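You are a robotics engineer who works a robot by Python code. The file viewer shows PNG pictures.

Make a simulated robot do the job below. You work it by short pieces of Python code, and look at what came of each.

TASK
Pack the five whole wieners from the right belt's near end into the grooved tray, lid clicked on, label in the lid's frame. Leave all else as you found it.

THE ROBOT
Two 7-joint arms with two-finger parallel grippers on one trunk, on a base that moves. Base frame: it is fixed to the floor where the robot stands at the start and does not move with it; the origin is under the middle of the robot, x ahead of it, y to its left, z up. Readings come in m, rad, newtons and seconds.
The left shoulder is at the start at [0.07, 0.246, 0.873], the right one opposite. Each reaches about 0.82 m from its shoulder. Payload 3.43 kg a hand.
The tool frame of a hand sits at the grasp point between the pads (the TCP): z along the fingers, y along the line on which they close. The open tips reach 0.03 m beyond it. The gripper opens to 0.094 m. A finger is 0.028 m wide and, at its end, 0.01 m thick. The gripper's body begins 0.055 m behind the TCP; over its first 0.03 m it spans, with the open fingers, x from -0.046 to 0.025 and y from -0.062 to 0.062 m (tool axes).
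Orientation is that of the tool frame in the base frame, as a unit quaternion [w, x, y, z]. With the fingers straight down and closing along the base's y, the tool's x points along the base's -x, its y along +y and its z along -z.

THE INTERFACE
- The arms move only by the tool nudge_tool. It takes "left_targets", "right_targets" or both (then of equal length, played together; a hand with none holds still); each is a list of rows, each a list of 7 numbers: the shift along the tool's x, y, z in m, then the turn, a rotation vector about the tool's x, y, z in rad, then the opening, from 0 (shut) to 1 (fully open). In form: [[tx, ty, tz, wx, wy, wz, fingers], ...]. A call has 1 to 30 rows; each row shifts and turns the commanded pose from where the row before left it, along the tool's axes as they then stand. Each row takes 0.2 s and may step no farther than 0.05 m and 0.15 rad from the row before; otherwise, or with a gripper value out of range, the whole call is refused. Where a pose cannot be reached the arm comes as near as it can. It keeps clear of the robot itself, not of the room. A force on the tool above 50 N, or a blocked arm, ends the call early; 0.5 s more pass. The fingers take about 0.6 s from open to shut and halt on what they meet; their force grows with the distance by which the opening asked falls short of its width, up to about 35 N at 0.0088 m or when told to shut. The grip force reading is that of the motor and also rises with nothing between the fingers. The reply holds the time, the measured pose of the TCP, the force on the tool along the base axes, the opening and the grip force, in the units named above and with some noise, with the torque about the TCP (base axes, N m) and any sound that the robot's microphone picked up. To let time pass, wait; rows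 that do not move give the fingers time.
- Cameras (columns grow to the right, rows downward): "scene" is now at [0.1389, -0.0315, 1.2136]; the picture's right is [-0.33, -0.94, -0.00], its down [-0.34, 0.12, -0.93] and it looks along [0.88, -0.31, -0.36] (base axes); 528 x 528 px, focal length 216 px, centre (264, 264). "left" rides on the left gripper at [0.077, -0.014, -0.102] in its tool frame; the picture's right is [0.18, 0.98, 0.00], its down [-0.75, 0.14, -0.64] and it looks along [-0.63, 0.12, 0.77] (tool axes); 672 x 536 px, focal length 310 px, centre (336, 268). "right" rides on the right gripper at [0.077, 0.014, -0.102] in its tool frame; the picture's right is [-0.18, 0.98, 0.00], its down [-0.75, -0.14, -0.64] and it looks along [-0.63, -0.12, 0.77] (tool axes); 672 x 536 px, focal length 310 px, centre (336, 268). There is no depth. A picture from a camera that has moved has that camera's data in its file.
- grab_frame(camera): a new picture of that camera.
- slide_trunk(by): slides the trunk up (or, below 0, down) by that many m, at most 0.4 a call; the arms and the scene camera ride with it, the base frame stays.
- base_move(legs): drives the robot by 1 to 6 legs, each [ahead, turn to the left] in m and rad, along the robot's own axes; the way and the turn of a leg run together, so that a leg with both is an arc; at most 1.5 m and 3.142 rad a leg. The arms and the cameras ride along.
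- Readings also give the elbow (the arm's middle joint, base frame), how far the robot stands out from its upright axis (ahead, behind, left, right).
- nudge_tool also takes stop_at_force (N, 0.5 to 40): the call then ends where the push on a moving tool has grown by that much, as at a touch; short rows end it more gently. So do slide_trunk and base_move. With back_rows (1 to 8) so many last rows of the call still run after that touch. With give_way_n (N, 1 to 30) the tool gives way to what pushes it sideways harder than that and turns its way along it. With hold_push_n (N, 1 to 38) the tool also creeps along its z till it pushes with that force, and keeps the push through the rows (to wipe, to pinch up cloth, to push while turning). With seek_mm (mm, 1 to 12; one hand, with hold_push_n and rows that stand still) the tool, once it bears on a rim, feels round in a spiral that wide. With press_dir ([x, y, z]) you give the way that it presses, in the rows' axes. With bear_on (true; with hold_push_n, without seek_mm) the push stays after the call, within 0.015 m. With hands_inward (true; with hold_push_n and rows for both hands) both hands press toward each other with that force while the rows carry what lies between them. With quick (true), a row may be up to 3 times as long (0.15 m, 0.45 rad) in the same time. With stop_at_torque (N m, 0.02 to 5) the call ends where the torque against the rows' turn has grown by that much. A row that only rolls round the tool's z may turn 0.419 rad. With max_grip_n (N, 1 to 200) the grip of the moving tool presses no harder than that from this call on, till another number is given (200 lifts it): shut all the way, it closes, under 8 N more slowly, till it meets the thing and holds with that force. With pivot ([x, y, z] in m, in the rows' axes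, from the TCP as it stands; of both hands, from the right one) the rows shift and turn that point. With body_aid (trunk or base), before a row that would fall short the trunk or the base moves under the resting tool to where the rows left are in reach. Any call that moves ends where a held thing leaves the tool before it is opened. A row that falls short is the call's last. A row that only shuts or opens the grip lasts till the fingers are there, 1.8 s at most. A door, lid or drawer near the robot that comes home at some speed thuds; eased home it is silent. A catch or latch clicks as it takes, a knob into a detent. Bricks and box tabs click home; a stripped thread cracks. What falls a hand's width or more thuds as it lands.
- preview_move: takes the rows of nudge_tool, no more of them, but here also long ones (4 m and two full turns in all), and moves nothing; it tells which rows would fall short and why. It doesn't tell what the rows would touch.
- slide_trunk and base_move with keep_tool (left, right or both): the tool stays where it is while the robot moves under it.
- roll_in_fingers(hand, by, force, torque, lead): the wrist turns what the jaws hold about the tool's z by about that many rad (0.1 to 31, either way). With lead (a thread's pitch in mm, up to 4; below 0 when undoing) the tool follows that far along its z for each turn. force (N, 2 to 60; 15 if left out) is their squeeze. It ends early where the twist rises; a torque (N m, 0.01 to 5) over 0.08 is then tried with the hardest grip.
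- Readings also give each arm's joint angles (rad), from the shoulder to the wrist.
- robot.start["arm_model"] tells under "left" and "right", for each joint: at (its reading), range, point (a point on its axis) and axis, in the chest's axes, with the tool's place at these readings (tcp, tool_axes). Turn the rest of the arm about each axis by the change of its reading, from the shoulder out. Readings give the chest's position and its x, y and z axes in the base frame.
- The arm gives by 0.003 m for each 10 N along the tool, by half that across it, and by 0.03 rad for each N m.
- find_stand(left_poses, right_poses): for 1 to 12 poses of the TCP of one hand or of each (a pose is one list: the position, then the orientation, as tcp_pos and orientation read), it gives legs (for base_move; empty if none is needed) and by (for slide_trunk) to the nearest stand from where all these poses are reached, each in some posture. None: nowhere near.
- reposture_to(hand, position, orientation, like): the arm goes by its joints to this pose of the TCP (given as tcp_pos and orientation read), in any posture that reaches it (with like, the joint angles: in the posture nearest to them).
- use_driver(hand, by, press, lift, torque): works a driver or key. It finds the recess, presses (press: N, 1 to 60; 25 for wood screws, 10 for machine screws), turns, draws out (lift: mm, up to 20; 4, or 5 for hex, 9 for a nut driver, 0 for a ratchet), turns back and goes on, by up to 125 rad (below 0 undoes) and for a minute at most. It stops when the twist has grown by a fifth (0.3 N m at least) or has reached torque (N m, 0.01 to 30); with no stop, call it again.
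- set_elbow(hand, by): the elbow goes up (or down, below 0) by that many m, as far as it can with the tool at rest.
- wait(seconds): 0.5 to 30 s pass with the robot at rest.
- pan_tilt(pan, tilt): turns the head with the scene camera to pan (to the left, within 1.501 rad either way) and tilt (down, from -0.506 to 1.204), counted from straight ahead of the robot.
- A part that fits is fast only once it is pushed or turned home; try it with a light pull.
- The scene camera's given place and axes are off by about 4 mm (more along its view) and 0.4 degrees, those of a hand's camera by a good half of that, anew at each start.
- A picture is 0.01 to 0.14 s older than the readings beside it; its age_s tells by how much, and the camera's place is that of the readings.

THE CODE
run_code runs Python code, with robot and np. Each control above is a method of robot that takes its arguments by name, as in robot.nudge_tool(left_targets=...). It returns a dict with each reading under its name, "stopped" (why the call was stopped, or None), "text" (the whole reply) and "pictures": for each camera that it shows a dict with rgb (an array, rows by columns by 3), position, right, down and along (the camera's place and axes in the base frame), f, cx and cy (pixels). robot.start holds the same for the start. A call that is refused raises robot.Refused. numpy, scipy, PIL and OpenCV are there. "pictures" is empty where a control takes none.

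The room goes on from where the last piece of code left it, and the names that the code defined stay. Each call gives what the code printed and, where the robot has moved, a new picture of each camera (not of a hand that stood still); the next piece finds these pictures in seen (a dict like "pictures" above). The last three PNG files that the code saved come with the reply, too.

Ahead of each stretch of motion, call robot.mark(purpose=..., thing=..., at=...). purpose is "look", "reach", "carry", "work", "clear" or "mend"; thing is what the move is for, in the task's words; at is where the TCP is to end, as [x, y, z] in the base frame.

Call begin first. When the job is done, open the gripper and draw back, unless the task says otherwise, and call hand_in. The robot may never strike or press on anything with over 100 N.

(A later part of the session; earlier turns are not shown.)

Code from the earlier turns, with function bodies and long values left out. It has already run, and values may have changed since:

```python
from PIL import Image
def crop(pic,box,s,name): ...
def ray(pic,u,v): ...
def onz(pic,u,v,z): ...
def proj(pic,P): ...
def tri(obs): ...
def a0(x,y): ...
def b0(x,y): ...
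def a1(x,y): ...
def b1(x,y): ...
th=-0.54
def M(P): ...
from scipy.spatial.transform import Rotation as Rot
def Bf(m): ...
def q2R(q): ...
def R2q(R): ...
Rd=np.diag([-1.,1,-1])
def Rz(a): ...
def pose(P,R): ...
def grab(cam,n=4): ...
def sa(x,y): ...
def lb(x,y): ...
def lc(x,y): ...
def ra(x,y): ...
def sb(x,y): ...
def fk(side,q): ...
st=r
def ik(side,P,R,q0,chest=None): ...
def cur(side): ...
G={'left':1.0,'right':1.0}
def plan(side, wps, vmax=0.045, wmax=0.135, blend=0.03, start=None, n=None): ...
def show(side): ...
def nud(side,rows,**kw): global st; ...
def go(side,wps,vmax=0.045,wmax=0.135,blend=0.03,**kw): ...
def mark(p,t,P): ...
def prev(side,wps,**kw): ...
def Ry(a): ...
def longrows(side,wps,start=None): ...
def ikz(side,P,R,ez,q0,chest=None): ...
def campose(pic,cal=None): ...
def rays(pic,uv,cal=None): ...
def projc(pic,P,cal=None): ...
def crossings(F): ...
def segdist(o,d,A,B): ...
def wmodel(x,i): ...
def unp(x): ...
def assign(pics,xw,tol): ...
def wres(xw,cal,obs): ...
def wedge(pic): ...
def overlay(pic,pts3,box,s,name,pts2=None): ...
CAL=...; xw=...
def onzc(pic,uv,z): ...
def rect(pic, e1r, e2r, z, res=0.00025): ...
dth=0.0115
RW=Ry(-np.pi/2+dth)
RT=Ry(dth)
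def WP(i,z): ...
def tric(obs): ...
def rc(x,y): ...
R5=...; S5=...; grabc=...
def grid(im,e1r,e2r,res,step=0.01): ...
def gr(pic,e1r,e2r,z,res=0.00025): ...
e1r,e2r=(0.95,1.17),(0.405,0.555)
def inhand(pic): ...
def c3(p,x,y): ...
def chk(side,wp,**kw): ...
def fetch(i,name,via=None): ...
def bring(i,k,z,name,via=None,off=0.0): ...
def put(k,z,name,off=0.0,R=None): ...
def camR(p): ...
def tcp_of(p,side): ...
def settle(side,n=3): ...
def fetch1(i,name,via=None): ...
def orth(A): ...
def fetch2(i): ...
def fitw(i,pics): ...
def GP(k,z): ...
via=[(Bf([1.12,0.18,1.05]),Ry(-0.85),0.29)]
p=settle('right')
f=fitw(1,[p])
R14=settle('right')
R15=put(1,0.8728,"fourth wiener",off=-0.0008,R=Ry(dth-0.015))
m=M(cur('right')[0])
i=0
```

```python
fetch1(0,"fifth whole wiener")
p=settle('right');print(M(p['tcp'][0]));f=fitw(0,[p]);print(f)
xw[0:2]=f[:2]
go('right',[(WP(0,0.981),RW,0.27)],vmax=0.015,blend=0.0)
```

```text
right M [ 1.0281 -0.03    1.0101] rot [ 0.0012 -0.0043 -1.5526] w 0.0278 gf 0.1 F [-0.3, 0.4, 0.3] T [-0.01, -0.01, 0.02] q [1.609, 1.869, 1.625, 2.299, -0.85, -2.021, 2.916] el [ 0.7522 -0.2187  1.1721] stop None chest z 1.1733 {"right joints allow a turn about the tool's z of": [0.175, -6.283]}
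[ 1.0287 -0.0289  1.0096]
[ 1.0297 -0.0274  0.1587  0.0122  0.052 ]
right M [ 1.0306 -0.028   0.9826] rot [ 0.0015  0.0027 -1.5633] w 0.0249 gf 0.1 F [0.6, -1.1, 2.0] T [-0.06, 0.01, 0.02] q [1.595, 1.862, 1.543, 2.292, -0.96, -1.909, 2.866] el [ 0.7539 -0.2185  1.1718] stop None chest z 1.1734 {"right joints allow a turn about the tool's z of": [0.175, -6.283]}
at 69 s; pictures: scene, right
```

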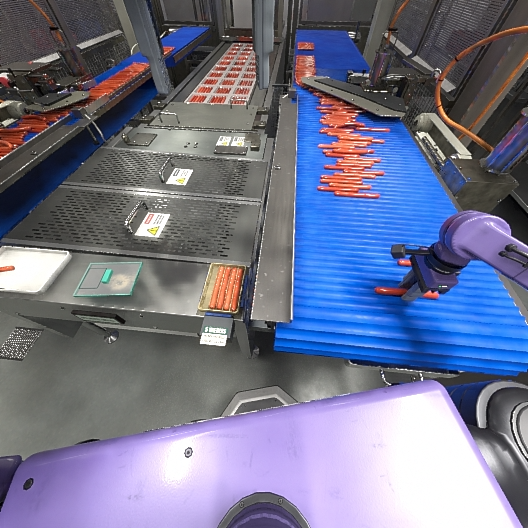

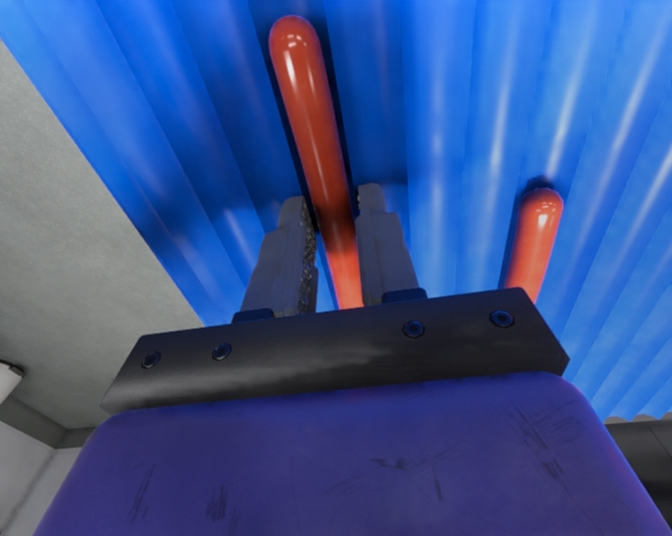

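```python
R16=bring(0,5,0.8735,"fifth wiener")
R16=settle('right');print(M(R16['tcp'][0]),inhand(R16))
Image.fromarray(np.hstack([gr(R16,e1r,e2r,z) for z in (0.841,0.8285)])).save('a.png')
```

```text
right M [ 1.0305 -0.0277  0.9826] rot [ 0.      0.     -1.5633] w 0.017 gf 9.2 F [-0.3, 0.3, 2.3] T [0.0, 0.07, 0.0] q [1.593, 1.862, 1.543, 2.293, -0.963, -1.911, 2.869] el [ 0.7539 -0.2185  1.1718] stop None chest z 1.1733 {'left_mean force': [0.09, -0.13, -0.07], 'right_mean force': [-0.07, 0.05, 3.5], "right joints allow a turn about the tool's z of": [0.175, -6.283]}
right M [1.0591 0.5241 0.9002] rot [ 0.0049 -0.0028  0.0098] w 0.0167 gf 8.9 F [0.6, 0.1, 0.1] T [0.0, 0.0, -0.01] q [1.276, -0.091, 1.716, 1.1, -1.286, -1.927, 2.042] el [0.9819 0.1955 1.0961] stop None chest z 1.1731 {"right joints allow a turn about the tool's z of": [1.047, -5.061]}
(array([-0.0027, -0.0007,  0.0271, -0.017 , -0.0063]), np.int64(258))
[1.0611 0.5244 0.9007] (array([-0.0008, -0.0012,  0.0272, -0.0162, -0.0023]), np.int64(253))
at 74 s; pictures: scene, right, a.png
```

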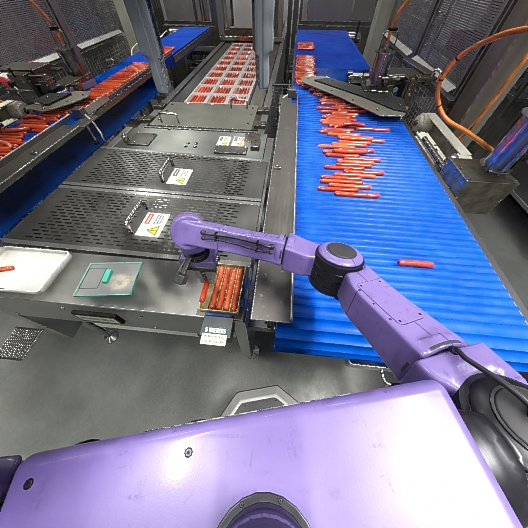

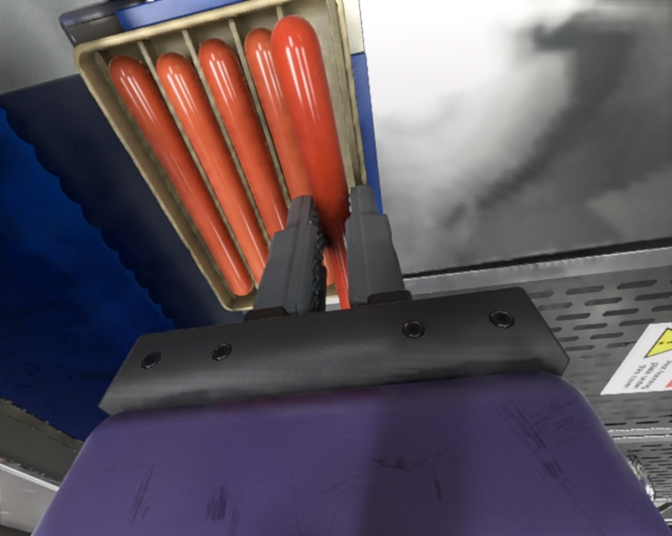

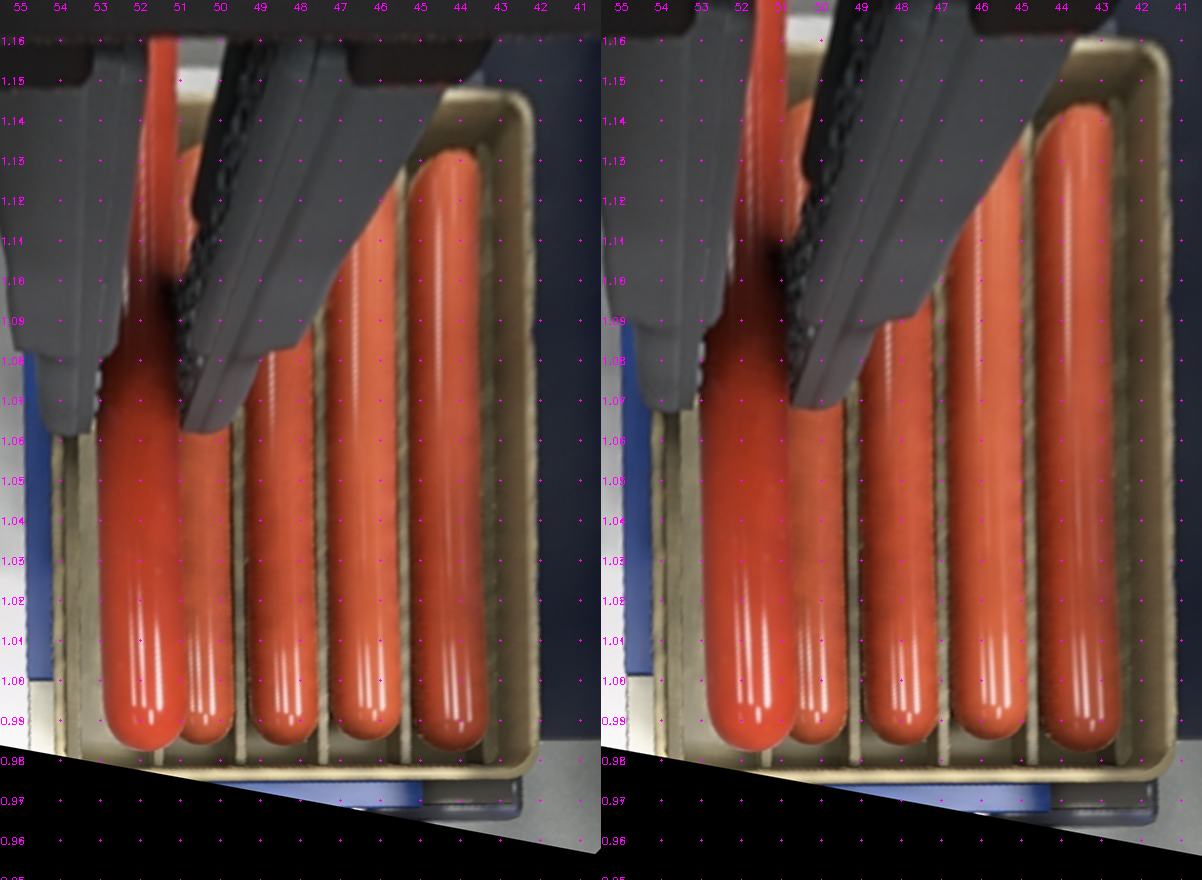

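```python
R17=put(5,0.8728,"fifth wiener",off=0.0012,R=Ry(dth-0.008))
crop(R17,(0,0,450,330),2.5,'a.png')
S6=grabc('scene');L6=grabc('left')
le1,le2=(0.96,1.16),(0.76,1.01)
Image.fromarray(np.hstack([gr(p,le1,le2,0.825,0.0003) for p in (S6,L6)])).save('b.png')
```

```text
right M [1.0585 0.5268 0.8727] rot [-0.0039 -0.0011  0.0078] w 0.0167 gf 8.2 F [0.2, 0.0, -0.4] T [-0.04, 0.01, -0.04] q [1.246, -0.115, 1.674, 1.049, -1.332, -1.857, 1.993] el [0.9775 0.205  1.086 ] stop None chest z 1.1731 {"right joints allow a turn about the tool's z of": [1.047, -4.887]}
right M [1.0586 0.5267 0.8725] rot [-0.0039 -0.0011  0.0078] w 0.0261 gf 0.0 F [0.6, 0.5, 0.4] T [-0.03, -0.04, -0.01] q [1.246, -0.115, 1.674, 1.049, -1.332, -1.857, 1.993] el [0.9775 0.205  1.086 ] stop None chest z 1.1731 {'left_mean force': [0.08, 0.07, 0.22], 'right_mean force': [-0.27, 0.1, -0.39], "right joints allow a turn about the tool's z of": [1.047, -4.887]}
at 76 s; pictures: scene, right, a.png, b.png
```

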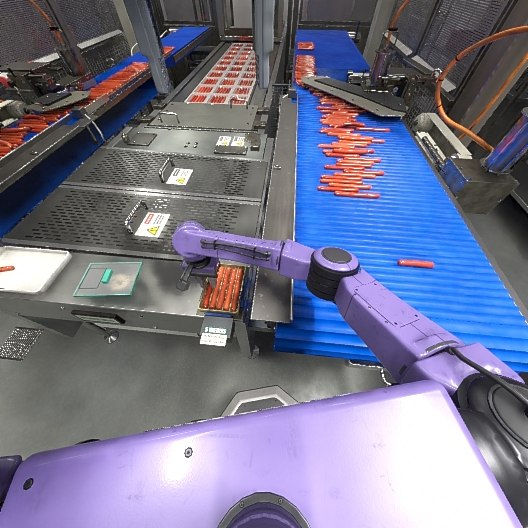

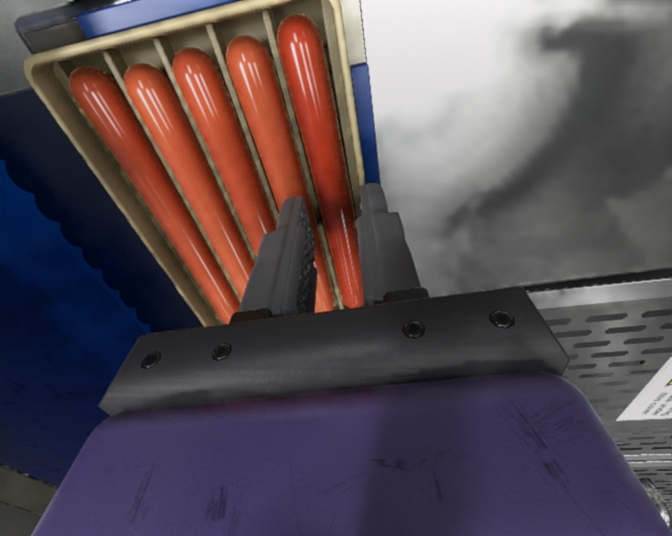

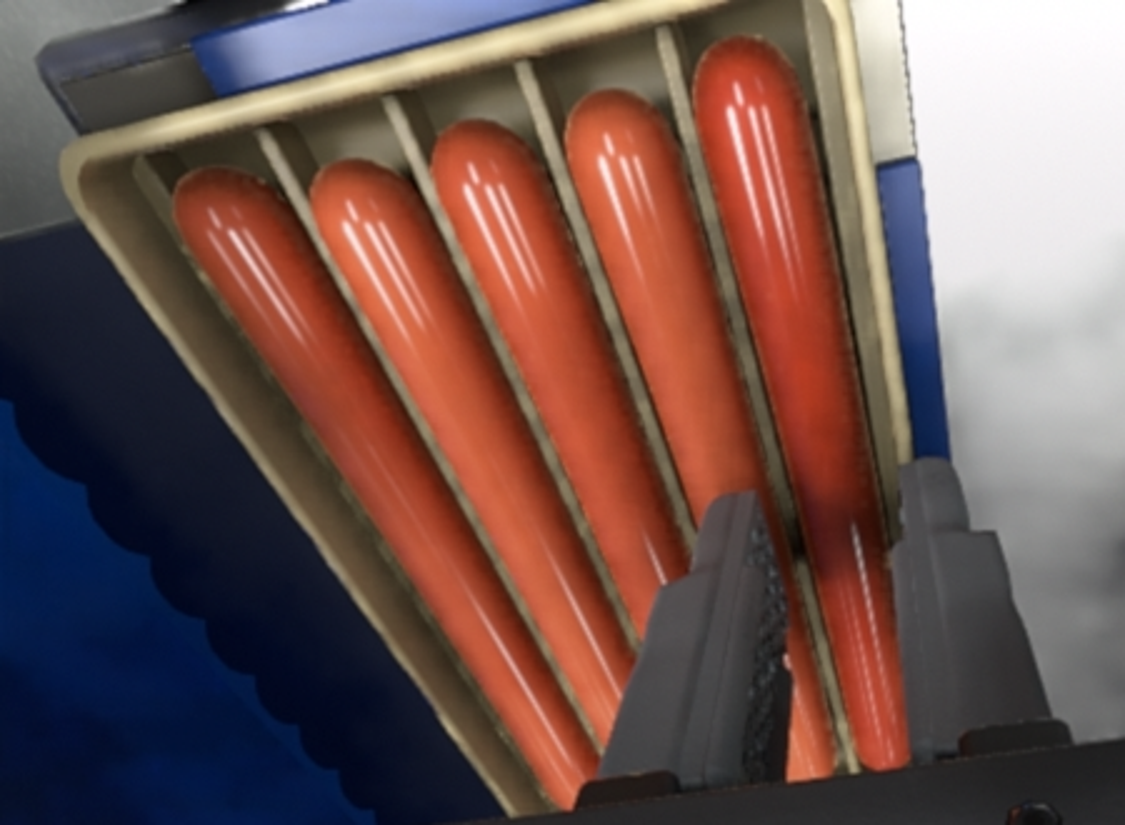

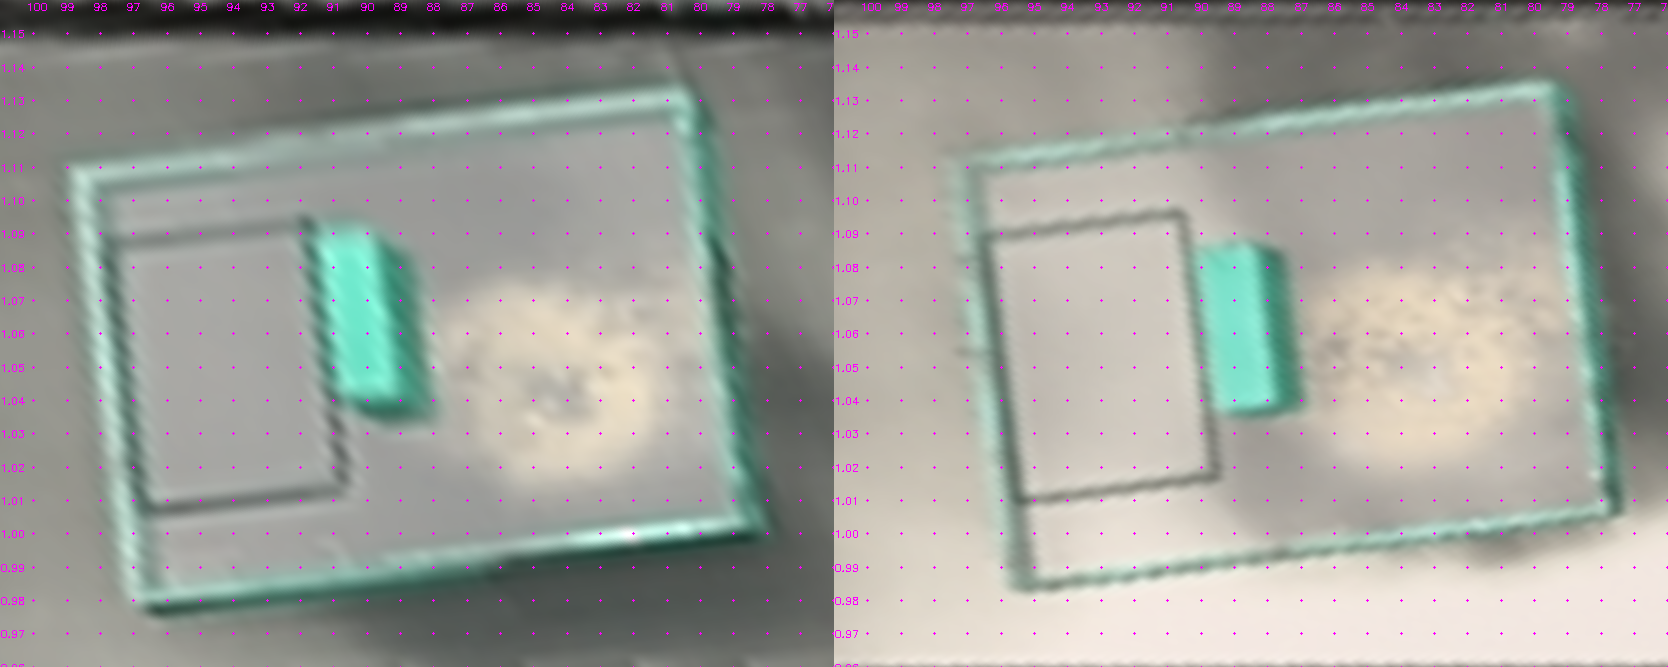

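```python
LID=np.array([1.058,0.878]);lyaw=0.12
for y0 in (lyaw-np.pi,lyaw-np.pi/2,lyaw):
  for q7 in (-2,2):
    q=np.array([1.9,0.5,-0.5,1.2,0.5,1.2,q7]);print('yaw',y0)
    for q in (np.array([1.9,0.5,-0.5,1.2,0.5,-1.2,q7]),):
      for P,R in [(Bf([*LID,0.93]),Ry(y0)),(Bf([*LID,0.857]),Ry(y0)),(Bf([1.061,0.48,0.876]),Ry(y0-lyaw+np.pi/2+dth))]:
        q,e1,e2,el=ikz('left',P,R,1.25,q);print(q,round(e1,4),round(e2,4),M(el))
print(st['left_joint angles'])
crop(S5,(160,185,260,300),9,'a.png')
```

```text
yaw -3.021592653589793
[ 2.0356  0.7316  0.4746  1.1106 -0.4835 -1.3128 -2.9045] 0.0 0.0 [0.7645 0.7798 1.2502]
[ 1.8457  0.6965  0.5021  1.0239 -0.5005 -1.173  -2.982 ] 0.0001 0.0001 [0.7832 0.776  1.2109]
[ 1.9127  0.2728  0.845   1.6305 -0.9049 -1.1214 -0.3964] 0.0 0.0 [0.8573 0.6734 1.2501]
yaw -3.021592653589793
[ 1.9108 -0.0432 -0.7837  1.1109  1.2206 -1.3132  2.6182] 0.0 0.0 [0.8752 0.6283 1.2501]
[ 1.9134  0.3039 -0.1992  1.0237  0.3891 -1.0262  2.8521] 0.0 0.0001 [0.8418 0.7061 1.238 ]
[1.9125 0.273  0.8452 1.6309 1.6276 1.1211 2.137 ] 0.0 0.0 [0.8573 0.6735 1.2501]
yaw -1.4507963267948965
[ 1.9112 -0.0431 -0.7832  1.1114  1.2199 -1.3127 -2.0944] 0.0 0.0 [0.8751 0.6283 1.2502]
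[ 1.9205  0.3417 -0.139   1.0242  0.2953 -1.0232 -1.8179] 0.0 0.0 [0.8364 0.7137 1.2386]
[ 1.9131  0.2722  0.8445  1.6304 -0.9044 -1.1209  1.1741] 0.0 0.0 [0.8574 0.6732 1.2502]
yaw -1.4507963267948965
[ 2.212   0.021  -0.5124  1.7811  1.5713 -0.4845  2.982 ] 0.0735 0.4192 [0.8398 0.6315 1.3254]
[ 2.0583  0.0851 -0.4463  1.6643  1.5711 -0.4233  2.982 ] 0.0648 0.3717 [0.8541 0.6526 1.2841]
[ 2.1959 -0.219   0.2725  1.5169  2.8423  0.8567  2.982 ] 0.0202 0.1169 [0.8606 0.5425 1.3144]
yaw 0.12
[ 1.9107 -0.044  -0.7845  1.1116  1.2218 -1.3134 -0.5239] 0.0 0.0 [0.8752 0.6281 1.2501]
[ 1.9206  0.3415 -0.1391  1.0245  0.2954 -1.0231 -0.247 ] 0.0 0.0 [0.8365 0.7136 1.2386]
[ 2.2836 -0.3814  0.2115  1.6301  0.3206 -0.6969  1.8127] 0.0001 0.0001 [0.8485 0.495  1.3254]
yaw 0.12
[ 2.0356  0.7324  0.4757  1.1113 -0.4849 -1.3132  0.238 ] 0.0 0.0 [0.7643 0.78   1.2501]
[ 1.9227  0.3574 -0.1137  1.0244  0.2565 -1.023  -0.2289] 0.0 0.0 [0.8342 0.7167 1.2386]
[ 2.2836 -0.3814  0.2115  1.6301  0.3206 -0.6969  1.8127] 0.0001 0.0001 [0.8485 0.495  1.3254]
[2.786, -0.199, 0.653, 0.737, 1.054, -2.672, 1.77]
at 76 s; pictures: a.png
```

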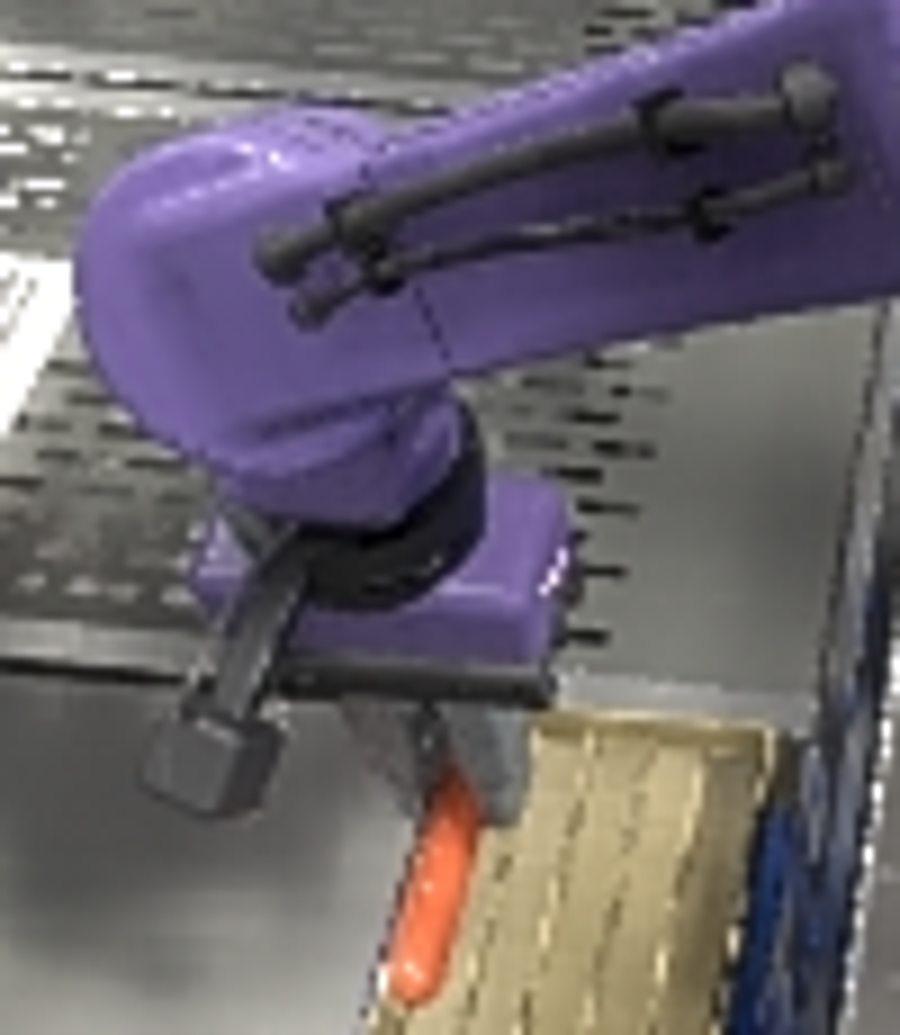

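```python
P,R=R5['tcp']
for zt in (0.09,0.11,0.13):
    print(zt,[R.T@(onzc(S5,[160+x/9,185+y/9],P[2]+zt)[0]-P) for x,y in [(145,785),(235,818)]])
def plan2(lw,rw,**kw):
    n=max(len(plan('left',lw,**kw)[0]),len(plan('right',rw,**kw)[0]))
    return plan('left',lw,n=n,**kw)[0],plan('right',rw,n=n,**kw)[0]
rw=[(Bf([1.06,0.52,0.98]),RT,0.27),(Bf([1.07,0.44,1.07]),RT,0.27),(Bf([1.11,0.17,1.08]),Ry(-0.3),0.27)]
for lw in ([(Bf([*LID,0.94]),Ry(lyaw),0.42)],[(Bf([1.03,0.72,1.2]),Ry(lyaw),0.7),(Bf([*LID,0.94]),Ry(lyaw),0.42)]):
    lr,rr=plan2(lw,rw);print(len(lr),robot.preview_move(left_targets=lr,right_targets=rr)['text'])
```

```text
0.09 [array([ 0.0808,  0.0476, -0.0904]), array([ 0.0885,  0.021 , -0.0903])]
0.11 [array([ 0.0929,  0.0365, -0.1104]), array([ 0.1002,  0.0112, -0.1102])]
0.13 [array([ 0.1049,  0.0254, -0.1303]), array([ 0.1118,  0.0013, -0.1302])]
16 every row is in reach
17 every row is in reach
at 76 s; pictures: scene
```

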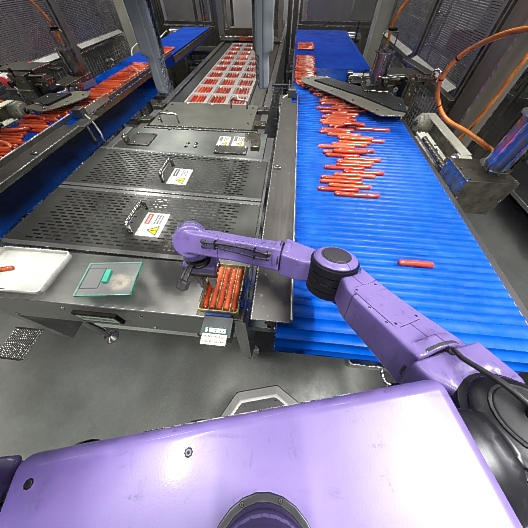

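```python
lw=[(Bf([1.03,0.74,1.31]),Ry(lyaw+0.05),0.7),(Bf([*LID,0.94]),Ry(lyaw),0.42)]
lr,rr=plan2(lw,rw,blend=0.05);pv=robot.preview_move(left_targets=lr,right_targets=rr)['text'];print(len(lr),pv)
assert 'every row' in pv
mark("reach","lid",Bf([*LID,0.857]))
st=robot.nudge_tool(left_targets=lr,right_targets=rr);G['left']=0.42;show('left');show('right')
L7=settle('left');S7=grabc('scene');R18=settle('right')
Image.fromarray(np.hstack([gr(p,le1,le2,0.825,0.0003) for p in (L7,L6)])).save('b.png')
crop(L7,(130,0,600,330),2.5,'a.png')
```

```text
18 every row is in reach
left M [1.0575 0.8756 0.9399] rot [-0.0005  0.0019  0.1228] w 0.0408 gf 0.0 F [0.0, -0.8, 0.1] T [-0.03, -0.02, -0.03] q [2.084, 0.703, 0.405, 1.127, -0.429, -1.302, 0.222] el [0.7663 0.7774 1.2612] stop None chest z 1.1733 {"left joints allow a turn about the tool's z of": [3.491, -3.316], "right joints allow a turn about the tool's z of": [0.873, -5.76]}
right M [1.1122 0.1687 1.0796] rot [-0.0025  0.0014 -0.2942] w 0.0261 gf 0.1 F [-0.1, 0.2, 0.4] T [0.02, 0.03, 0.01] q [1.573, 1.056, 1.843, 1.941, -0.621, -2.307, 2.302] el [ 0.9567 -0.1156  1.1848] stop None chest z 1.1733 {"left joints allow a turn about the tool's z of": [3.491, -3.316], "right joints allow a turn about the tool's z of": [0.873, -5.76]}
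at 80 s; pictures: scene, right, left, b.png, a.png
```

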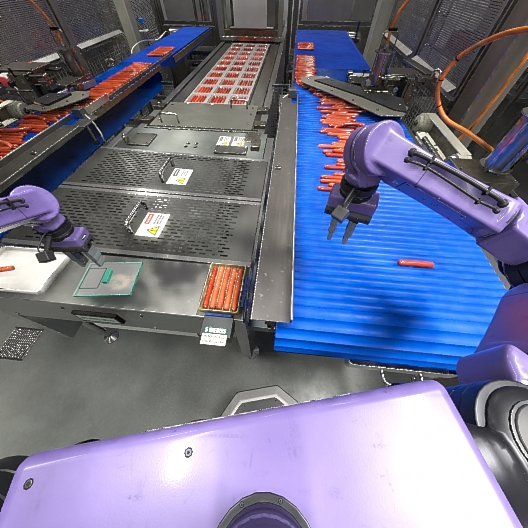

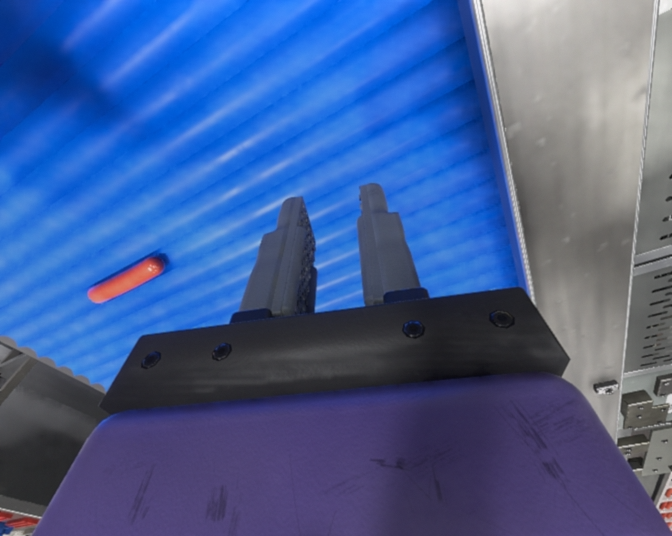

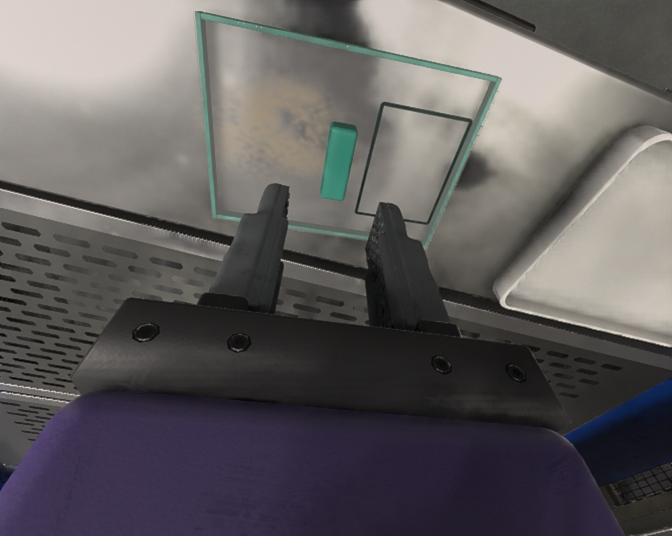

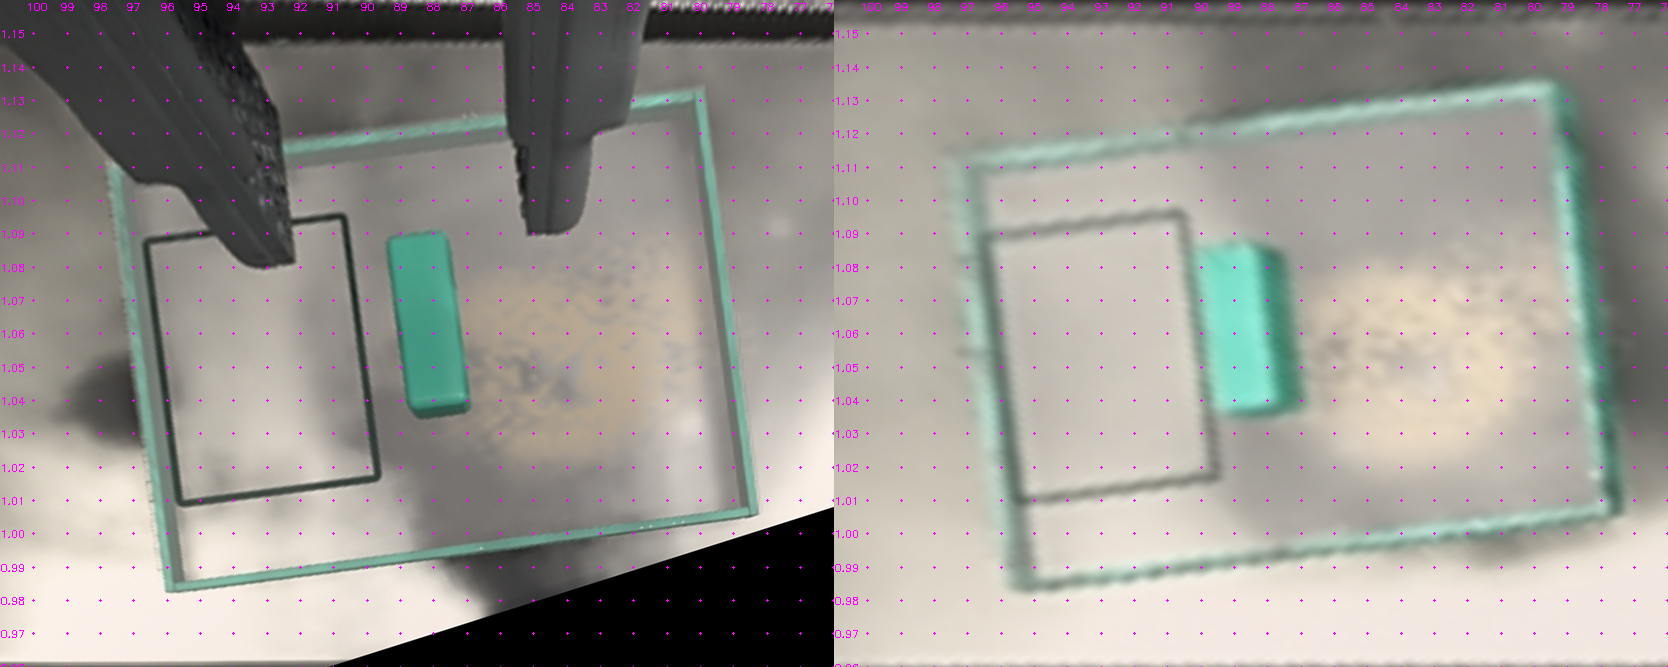

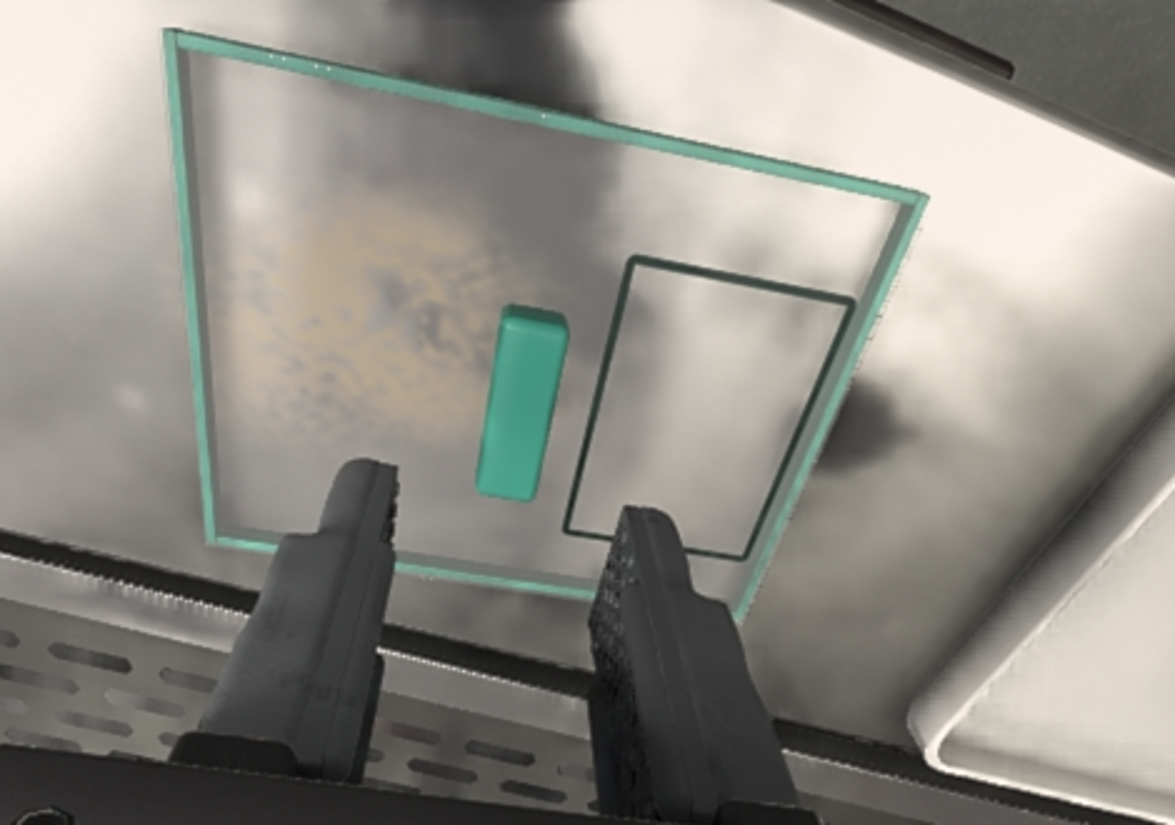

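```python
P,R=L7['tcp']
overlay(L7,[P+R@np.array([x,sy*y,z]) for x in (0.014,) for y in (0.0204,0.0304) for sy in (-1,1) for z in (0.03,0.015,0)],(220,160,460,330),4,'a.png')
LID=np.array([1.058,0.8797]);lyaw=0.129
mark("reach","lid",Bf([*LID,0.857]))
go('left',[(Bf([*LID,0.89]),Ry(lyaw),0.34),(Bf([*LID,0.862]),Ry(lyaw),0.3)],vmax=0.03,blend=0.01)
nud('left',[[0,0,0.0012,0,0,0,0.3]]*9,stop_at_force=2.5)
L8=settle('left')
Image.fromarray(np.hstack([gr(p,le1,le2,0.826,0.0003) for p in (L7,L8)])).save('b.png')
```

```text
left M [1.057  0.8792 0.86  ] rot [-0.0019 -0.0005  0.1228] w 0.0297 gf 0.1 F [0.5, -0.7, 0.9] T [0.02, -0.02, -0.01] q [1.864, 0.686, 0.461, 1.028, -0.466, -1.161, 0.141] el [0.7835 0.7734 1.2159] stop None chest z 1.1731 {"left joints allow a turn about the tool's z of": [3.316, -3.316]}
left M [1.0579 0.8802 0.8539] rot [ 0.0005 -0.0019  0.1228] w 0.0297 gf 0.1 F [-0.3, 0.3, 0.2] T [0.0, 0.03, -0.05] q [1.85, 0.682, 0.461, 1.021, -0.466, -1.148, 0.134] el [0.7858 0.7738 1.2153] stop stopped in row 8 (left hand): the force on the tool changed by as much as was asked; the commanded pose now lies on the row's line, as far along as the tool got chest z 1.1731 {"left joints allow a turn about the tool's z of": [3.316, -3.316], 'stopped in row 8 (left hand)': "the force on the tool changed by as much as was asked; the commanded pose now lies on the row's line, as far along as the tool got"}
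at 84 s; pictures: scene, left, a.png, b.png
```

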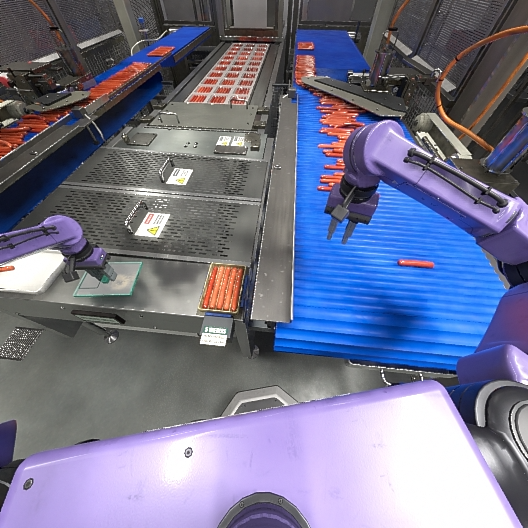

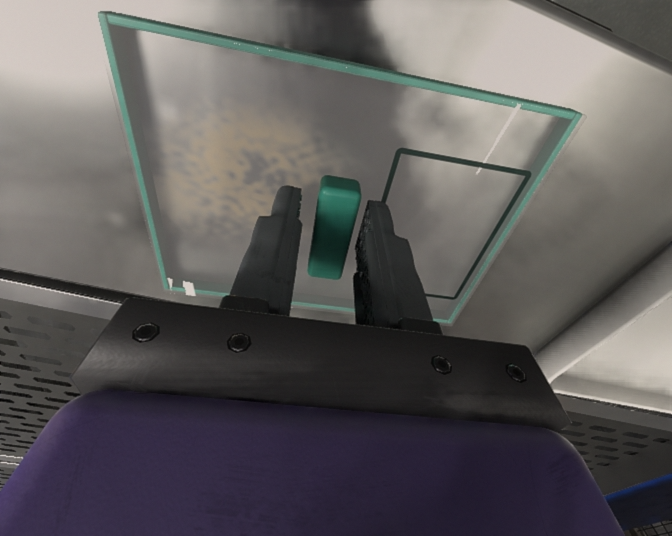

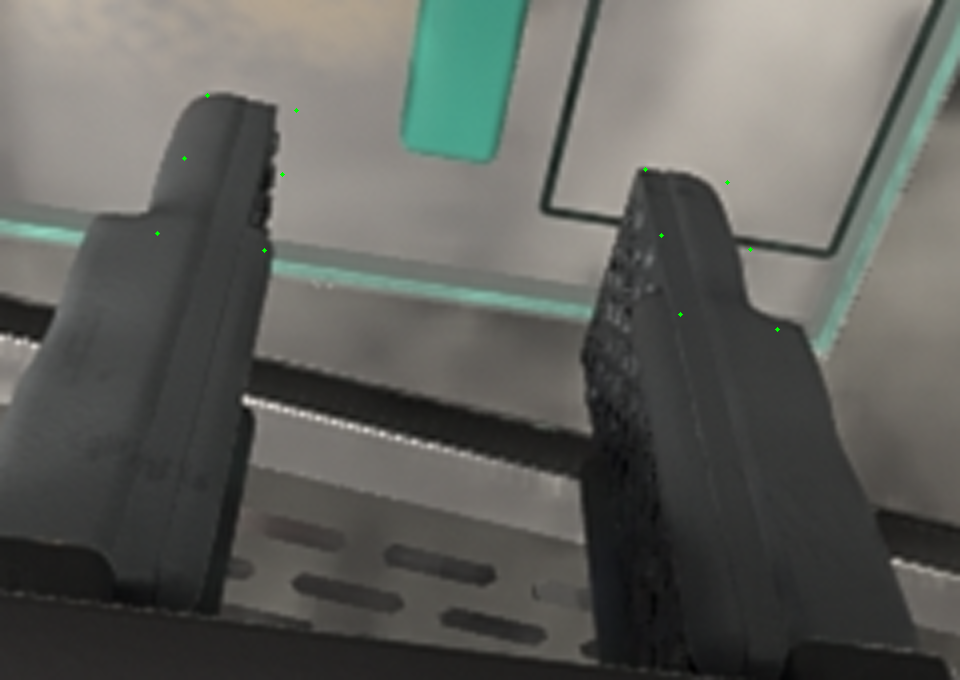

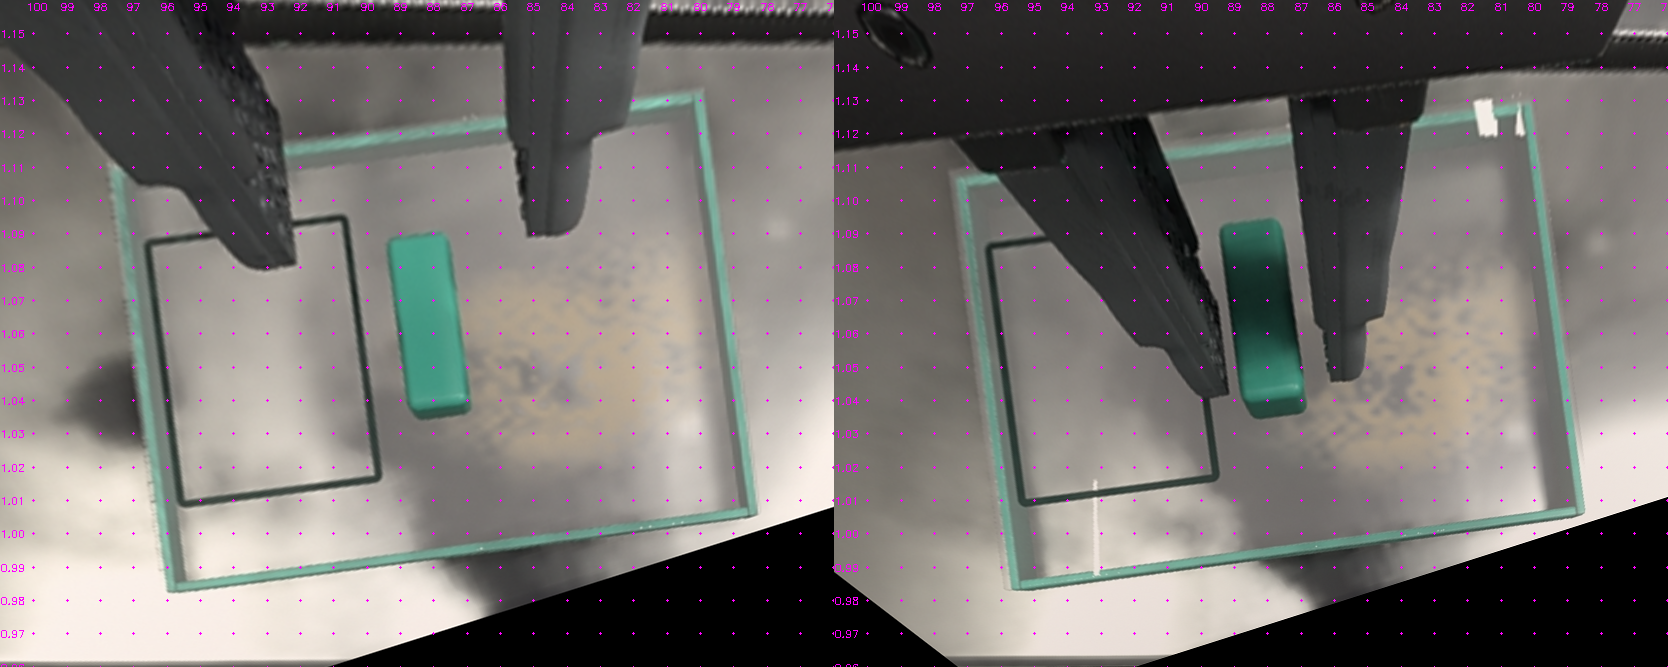

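```python
CAL['l'][0]+=0.0012
nud('left',[[0,0,0,0,0,0,0.0]],max_grip_n=25)
L9=settle('left')
RL=Ry(np.pi/2+dth)
TR=np.array([1.061,0.4805])
wp=[(Bf([*LID,0.925]),Ry(lyaw),0),(Bf([1.06,0.58,0.93]),RL,0),(Bf([*TR,0.925])+Bf([0,0.01,0]),RL,0),(Bf([*TR,0.90]),RL,0)]
rows=chk('left',wp,blend=0.02)
mark("carry","lid onto the grooved tray",Bf([*TR,0.874]))
nud('left',rows)
L10=settle('left');S8=grabc('scene')
zl=L10['tcp'][0][2]-0.0312;print(zl)
Image.fromarray(np.hstack([gr(L10,e1r,e2r,z) for z in (zl,0.841)])).save('a.png')
crop(L10,(60,0,620,340),2.5,'b.png')
```

```text
left M [1.0583 0.8804 0.854 ] rot [ 0.0005 -0.0019  0.1228] w 0.0169 gf 22.3 F [0.5, 0.1, 0.3] T [0.01, 0.0, -0.01] q [1.848, 0.681, 0.463, 1.018, -0.463, -1.15, 0.134] el [0.787  0.7721 1.2113] stop None chest z 1.1731 {'left_mean force': [-0.07, -0.06, 0.55], 'right_mean force': [0.23, -0.2, 0.18], "left joints allow a turn about the tool's z of": [3.316, -3.316]}
left M [1.059  0.4798 0.9014] rot [-0.0021 -0.0006  1.5828] w 0.0169 gf 22.5 F [0.2, -0.6, -1.0] T [-0.03, 0.02, -0.01] q [2.311, -0.204, 0.351, 1.674, -0.021, -0.737, 2.068] el [0.8431 0.5414 1.342 ] stop None chest z 1.173 {"left joints allow a turn about the tool's z of": [5.934, -0.524]}
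0.8714741992668665
at 88 s; pictures: scene, left, a.png, b.png
```

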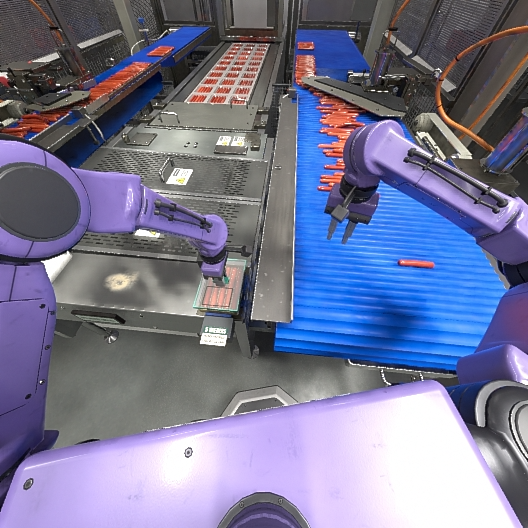

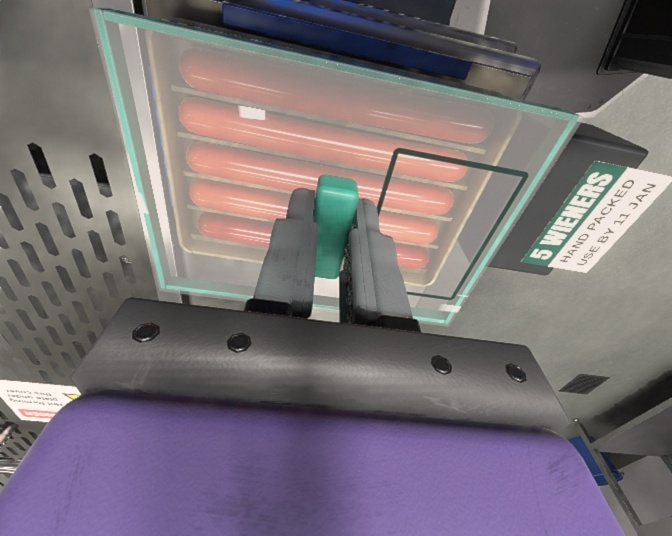

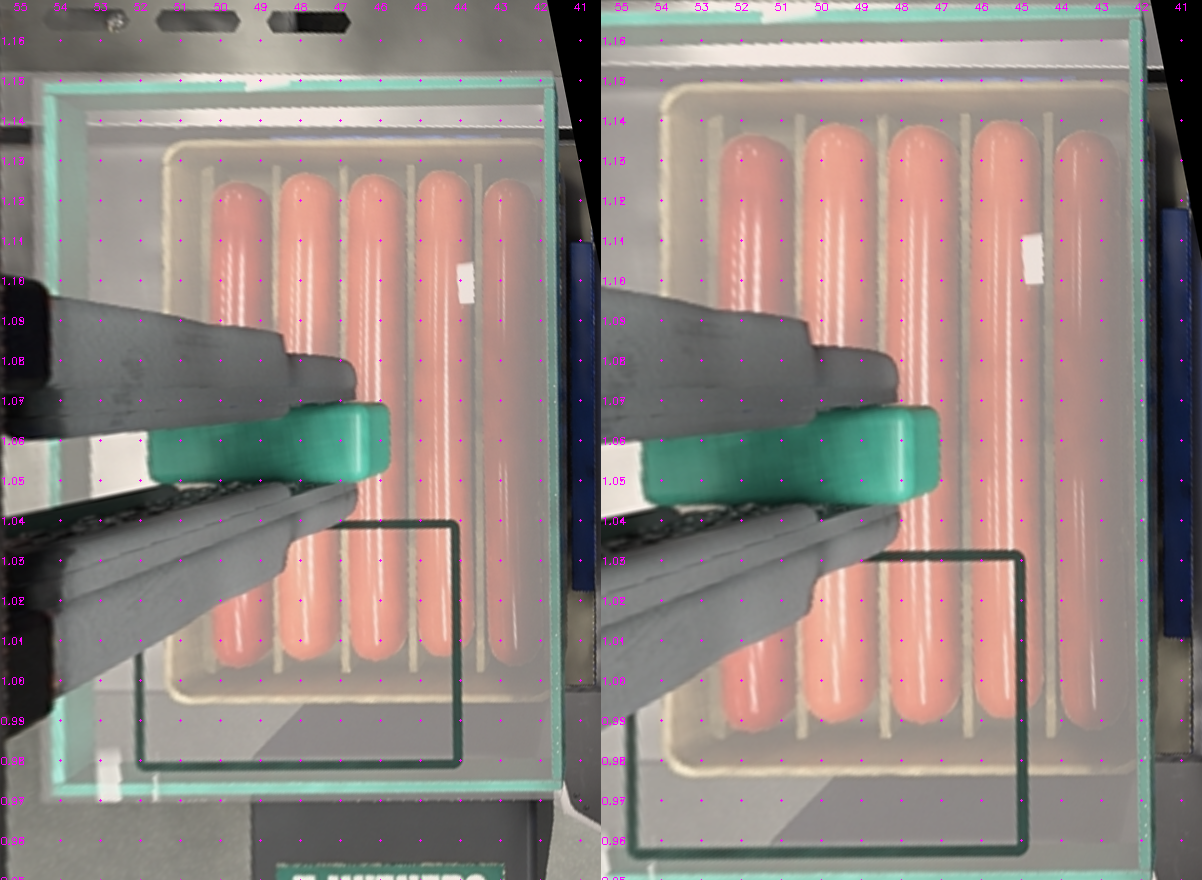

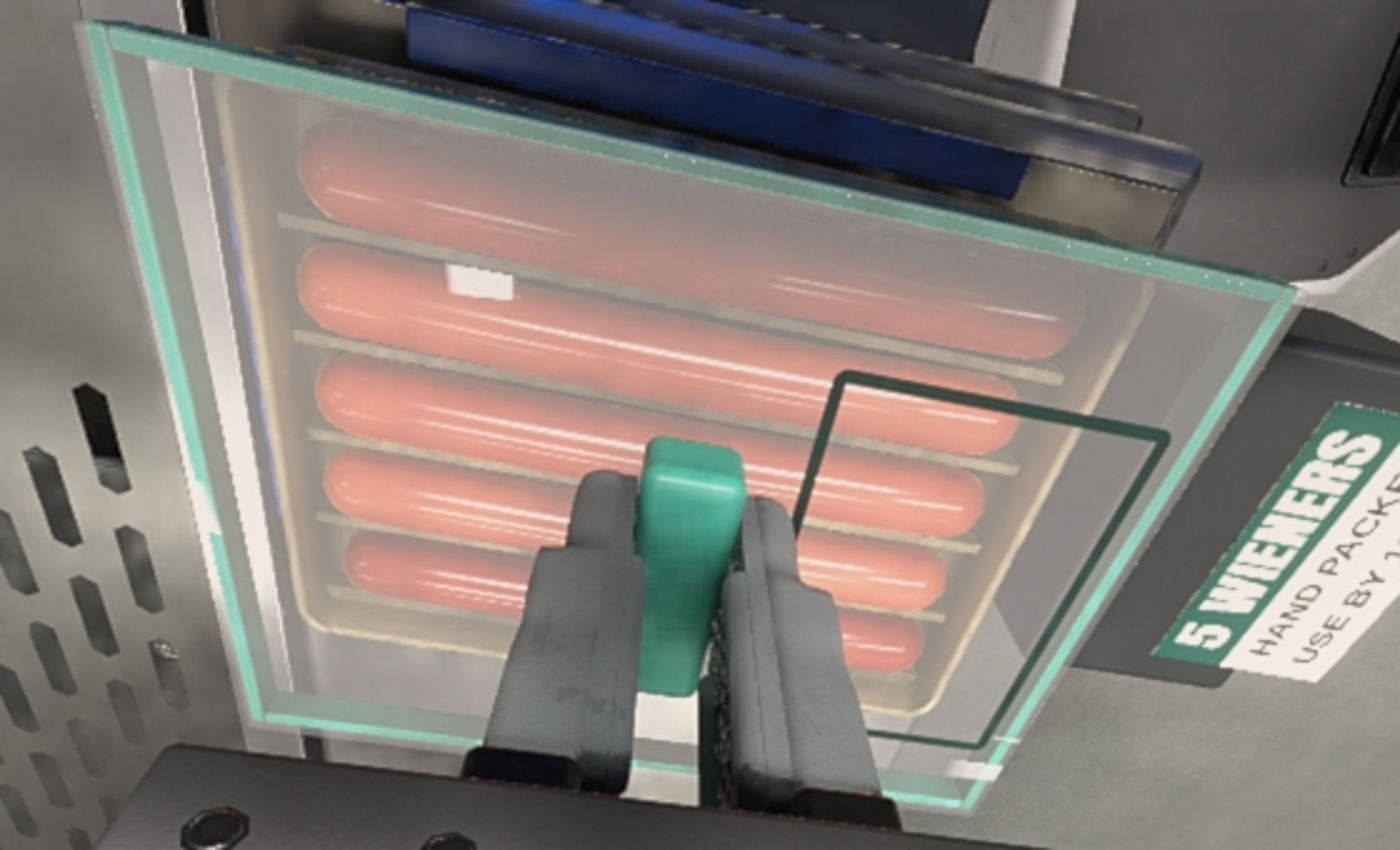

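```python
P,R=L10['tcp'];m=M(P);print(m,Rot.from_matrix(Rz(-th)@R@Rd.T).as_rotvec())
TR=m[:2]+[0.002,-0.0013];RL=Ry(Rot.from_matrix(Rz(-th)@R@Rd.T).as_rotvec()[2]-0.007)
go('left',[(Bf([*TR,0.885]),RL,0)],vmax=0.012,blend=0)
L11=settle('left');zl=L11['tcp'][0][2]-0.0312;print(M(L11['tcp'][0]),zl)
Image.fromarray(np.hstack([gr(L11,e1r,e2r,z) for z in (zl-0.0015,0.841)])).save('a.png')
crop(L11,(60,0,620,340),2.5,'b.png')
```

```text
[1.0602 0.4799 0.9027] [-0.0035 -0.0019  1.5827]
left M [1.0606 0.4803 0.8842] rot [-0.0043 -0.0012  1.5728] w 0.0169 gf 22.8 F [0.1, -0.3, 0.0] T [0.02, -0.02, 0.0] q [2.262, -0.22, 0.337, 1.646, -0.03, -0.71, 2.053] el [0.8516 0.5358 1.331 ] stop None chest z 1.173 {"left joints allow a turn about the tool's z of": [5.934, -0.524]}
[1.0614 0.4788 0.8839] 0.8527331921500287
at 89 s; pictures: scene, left, a.png, b.png
```

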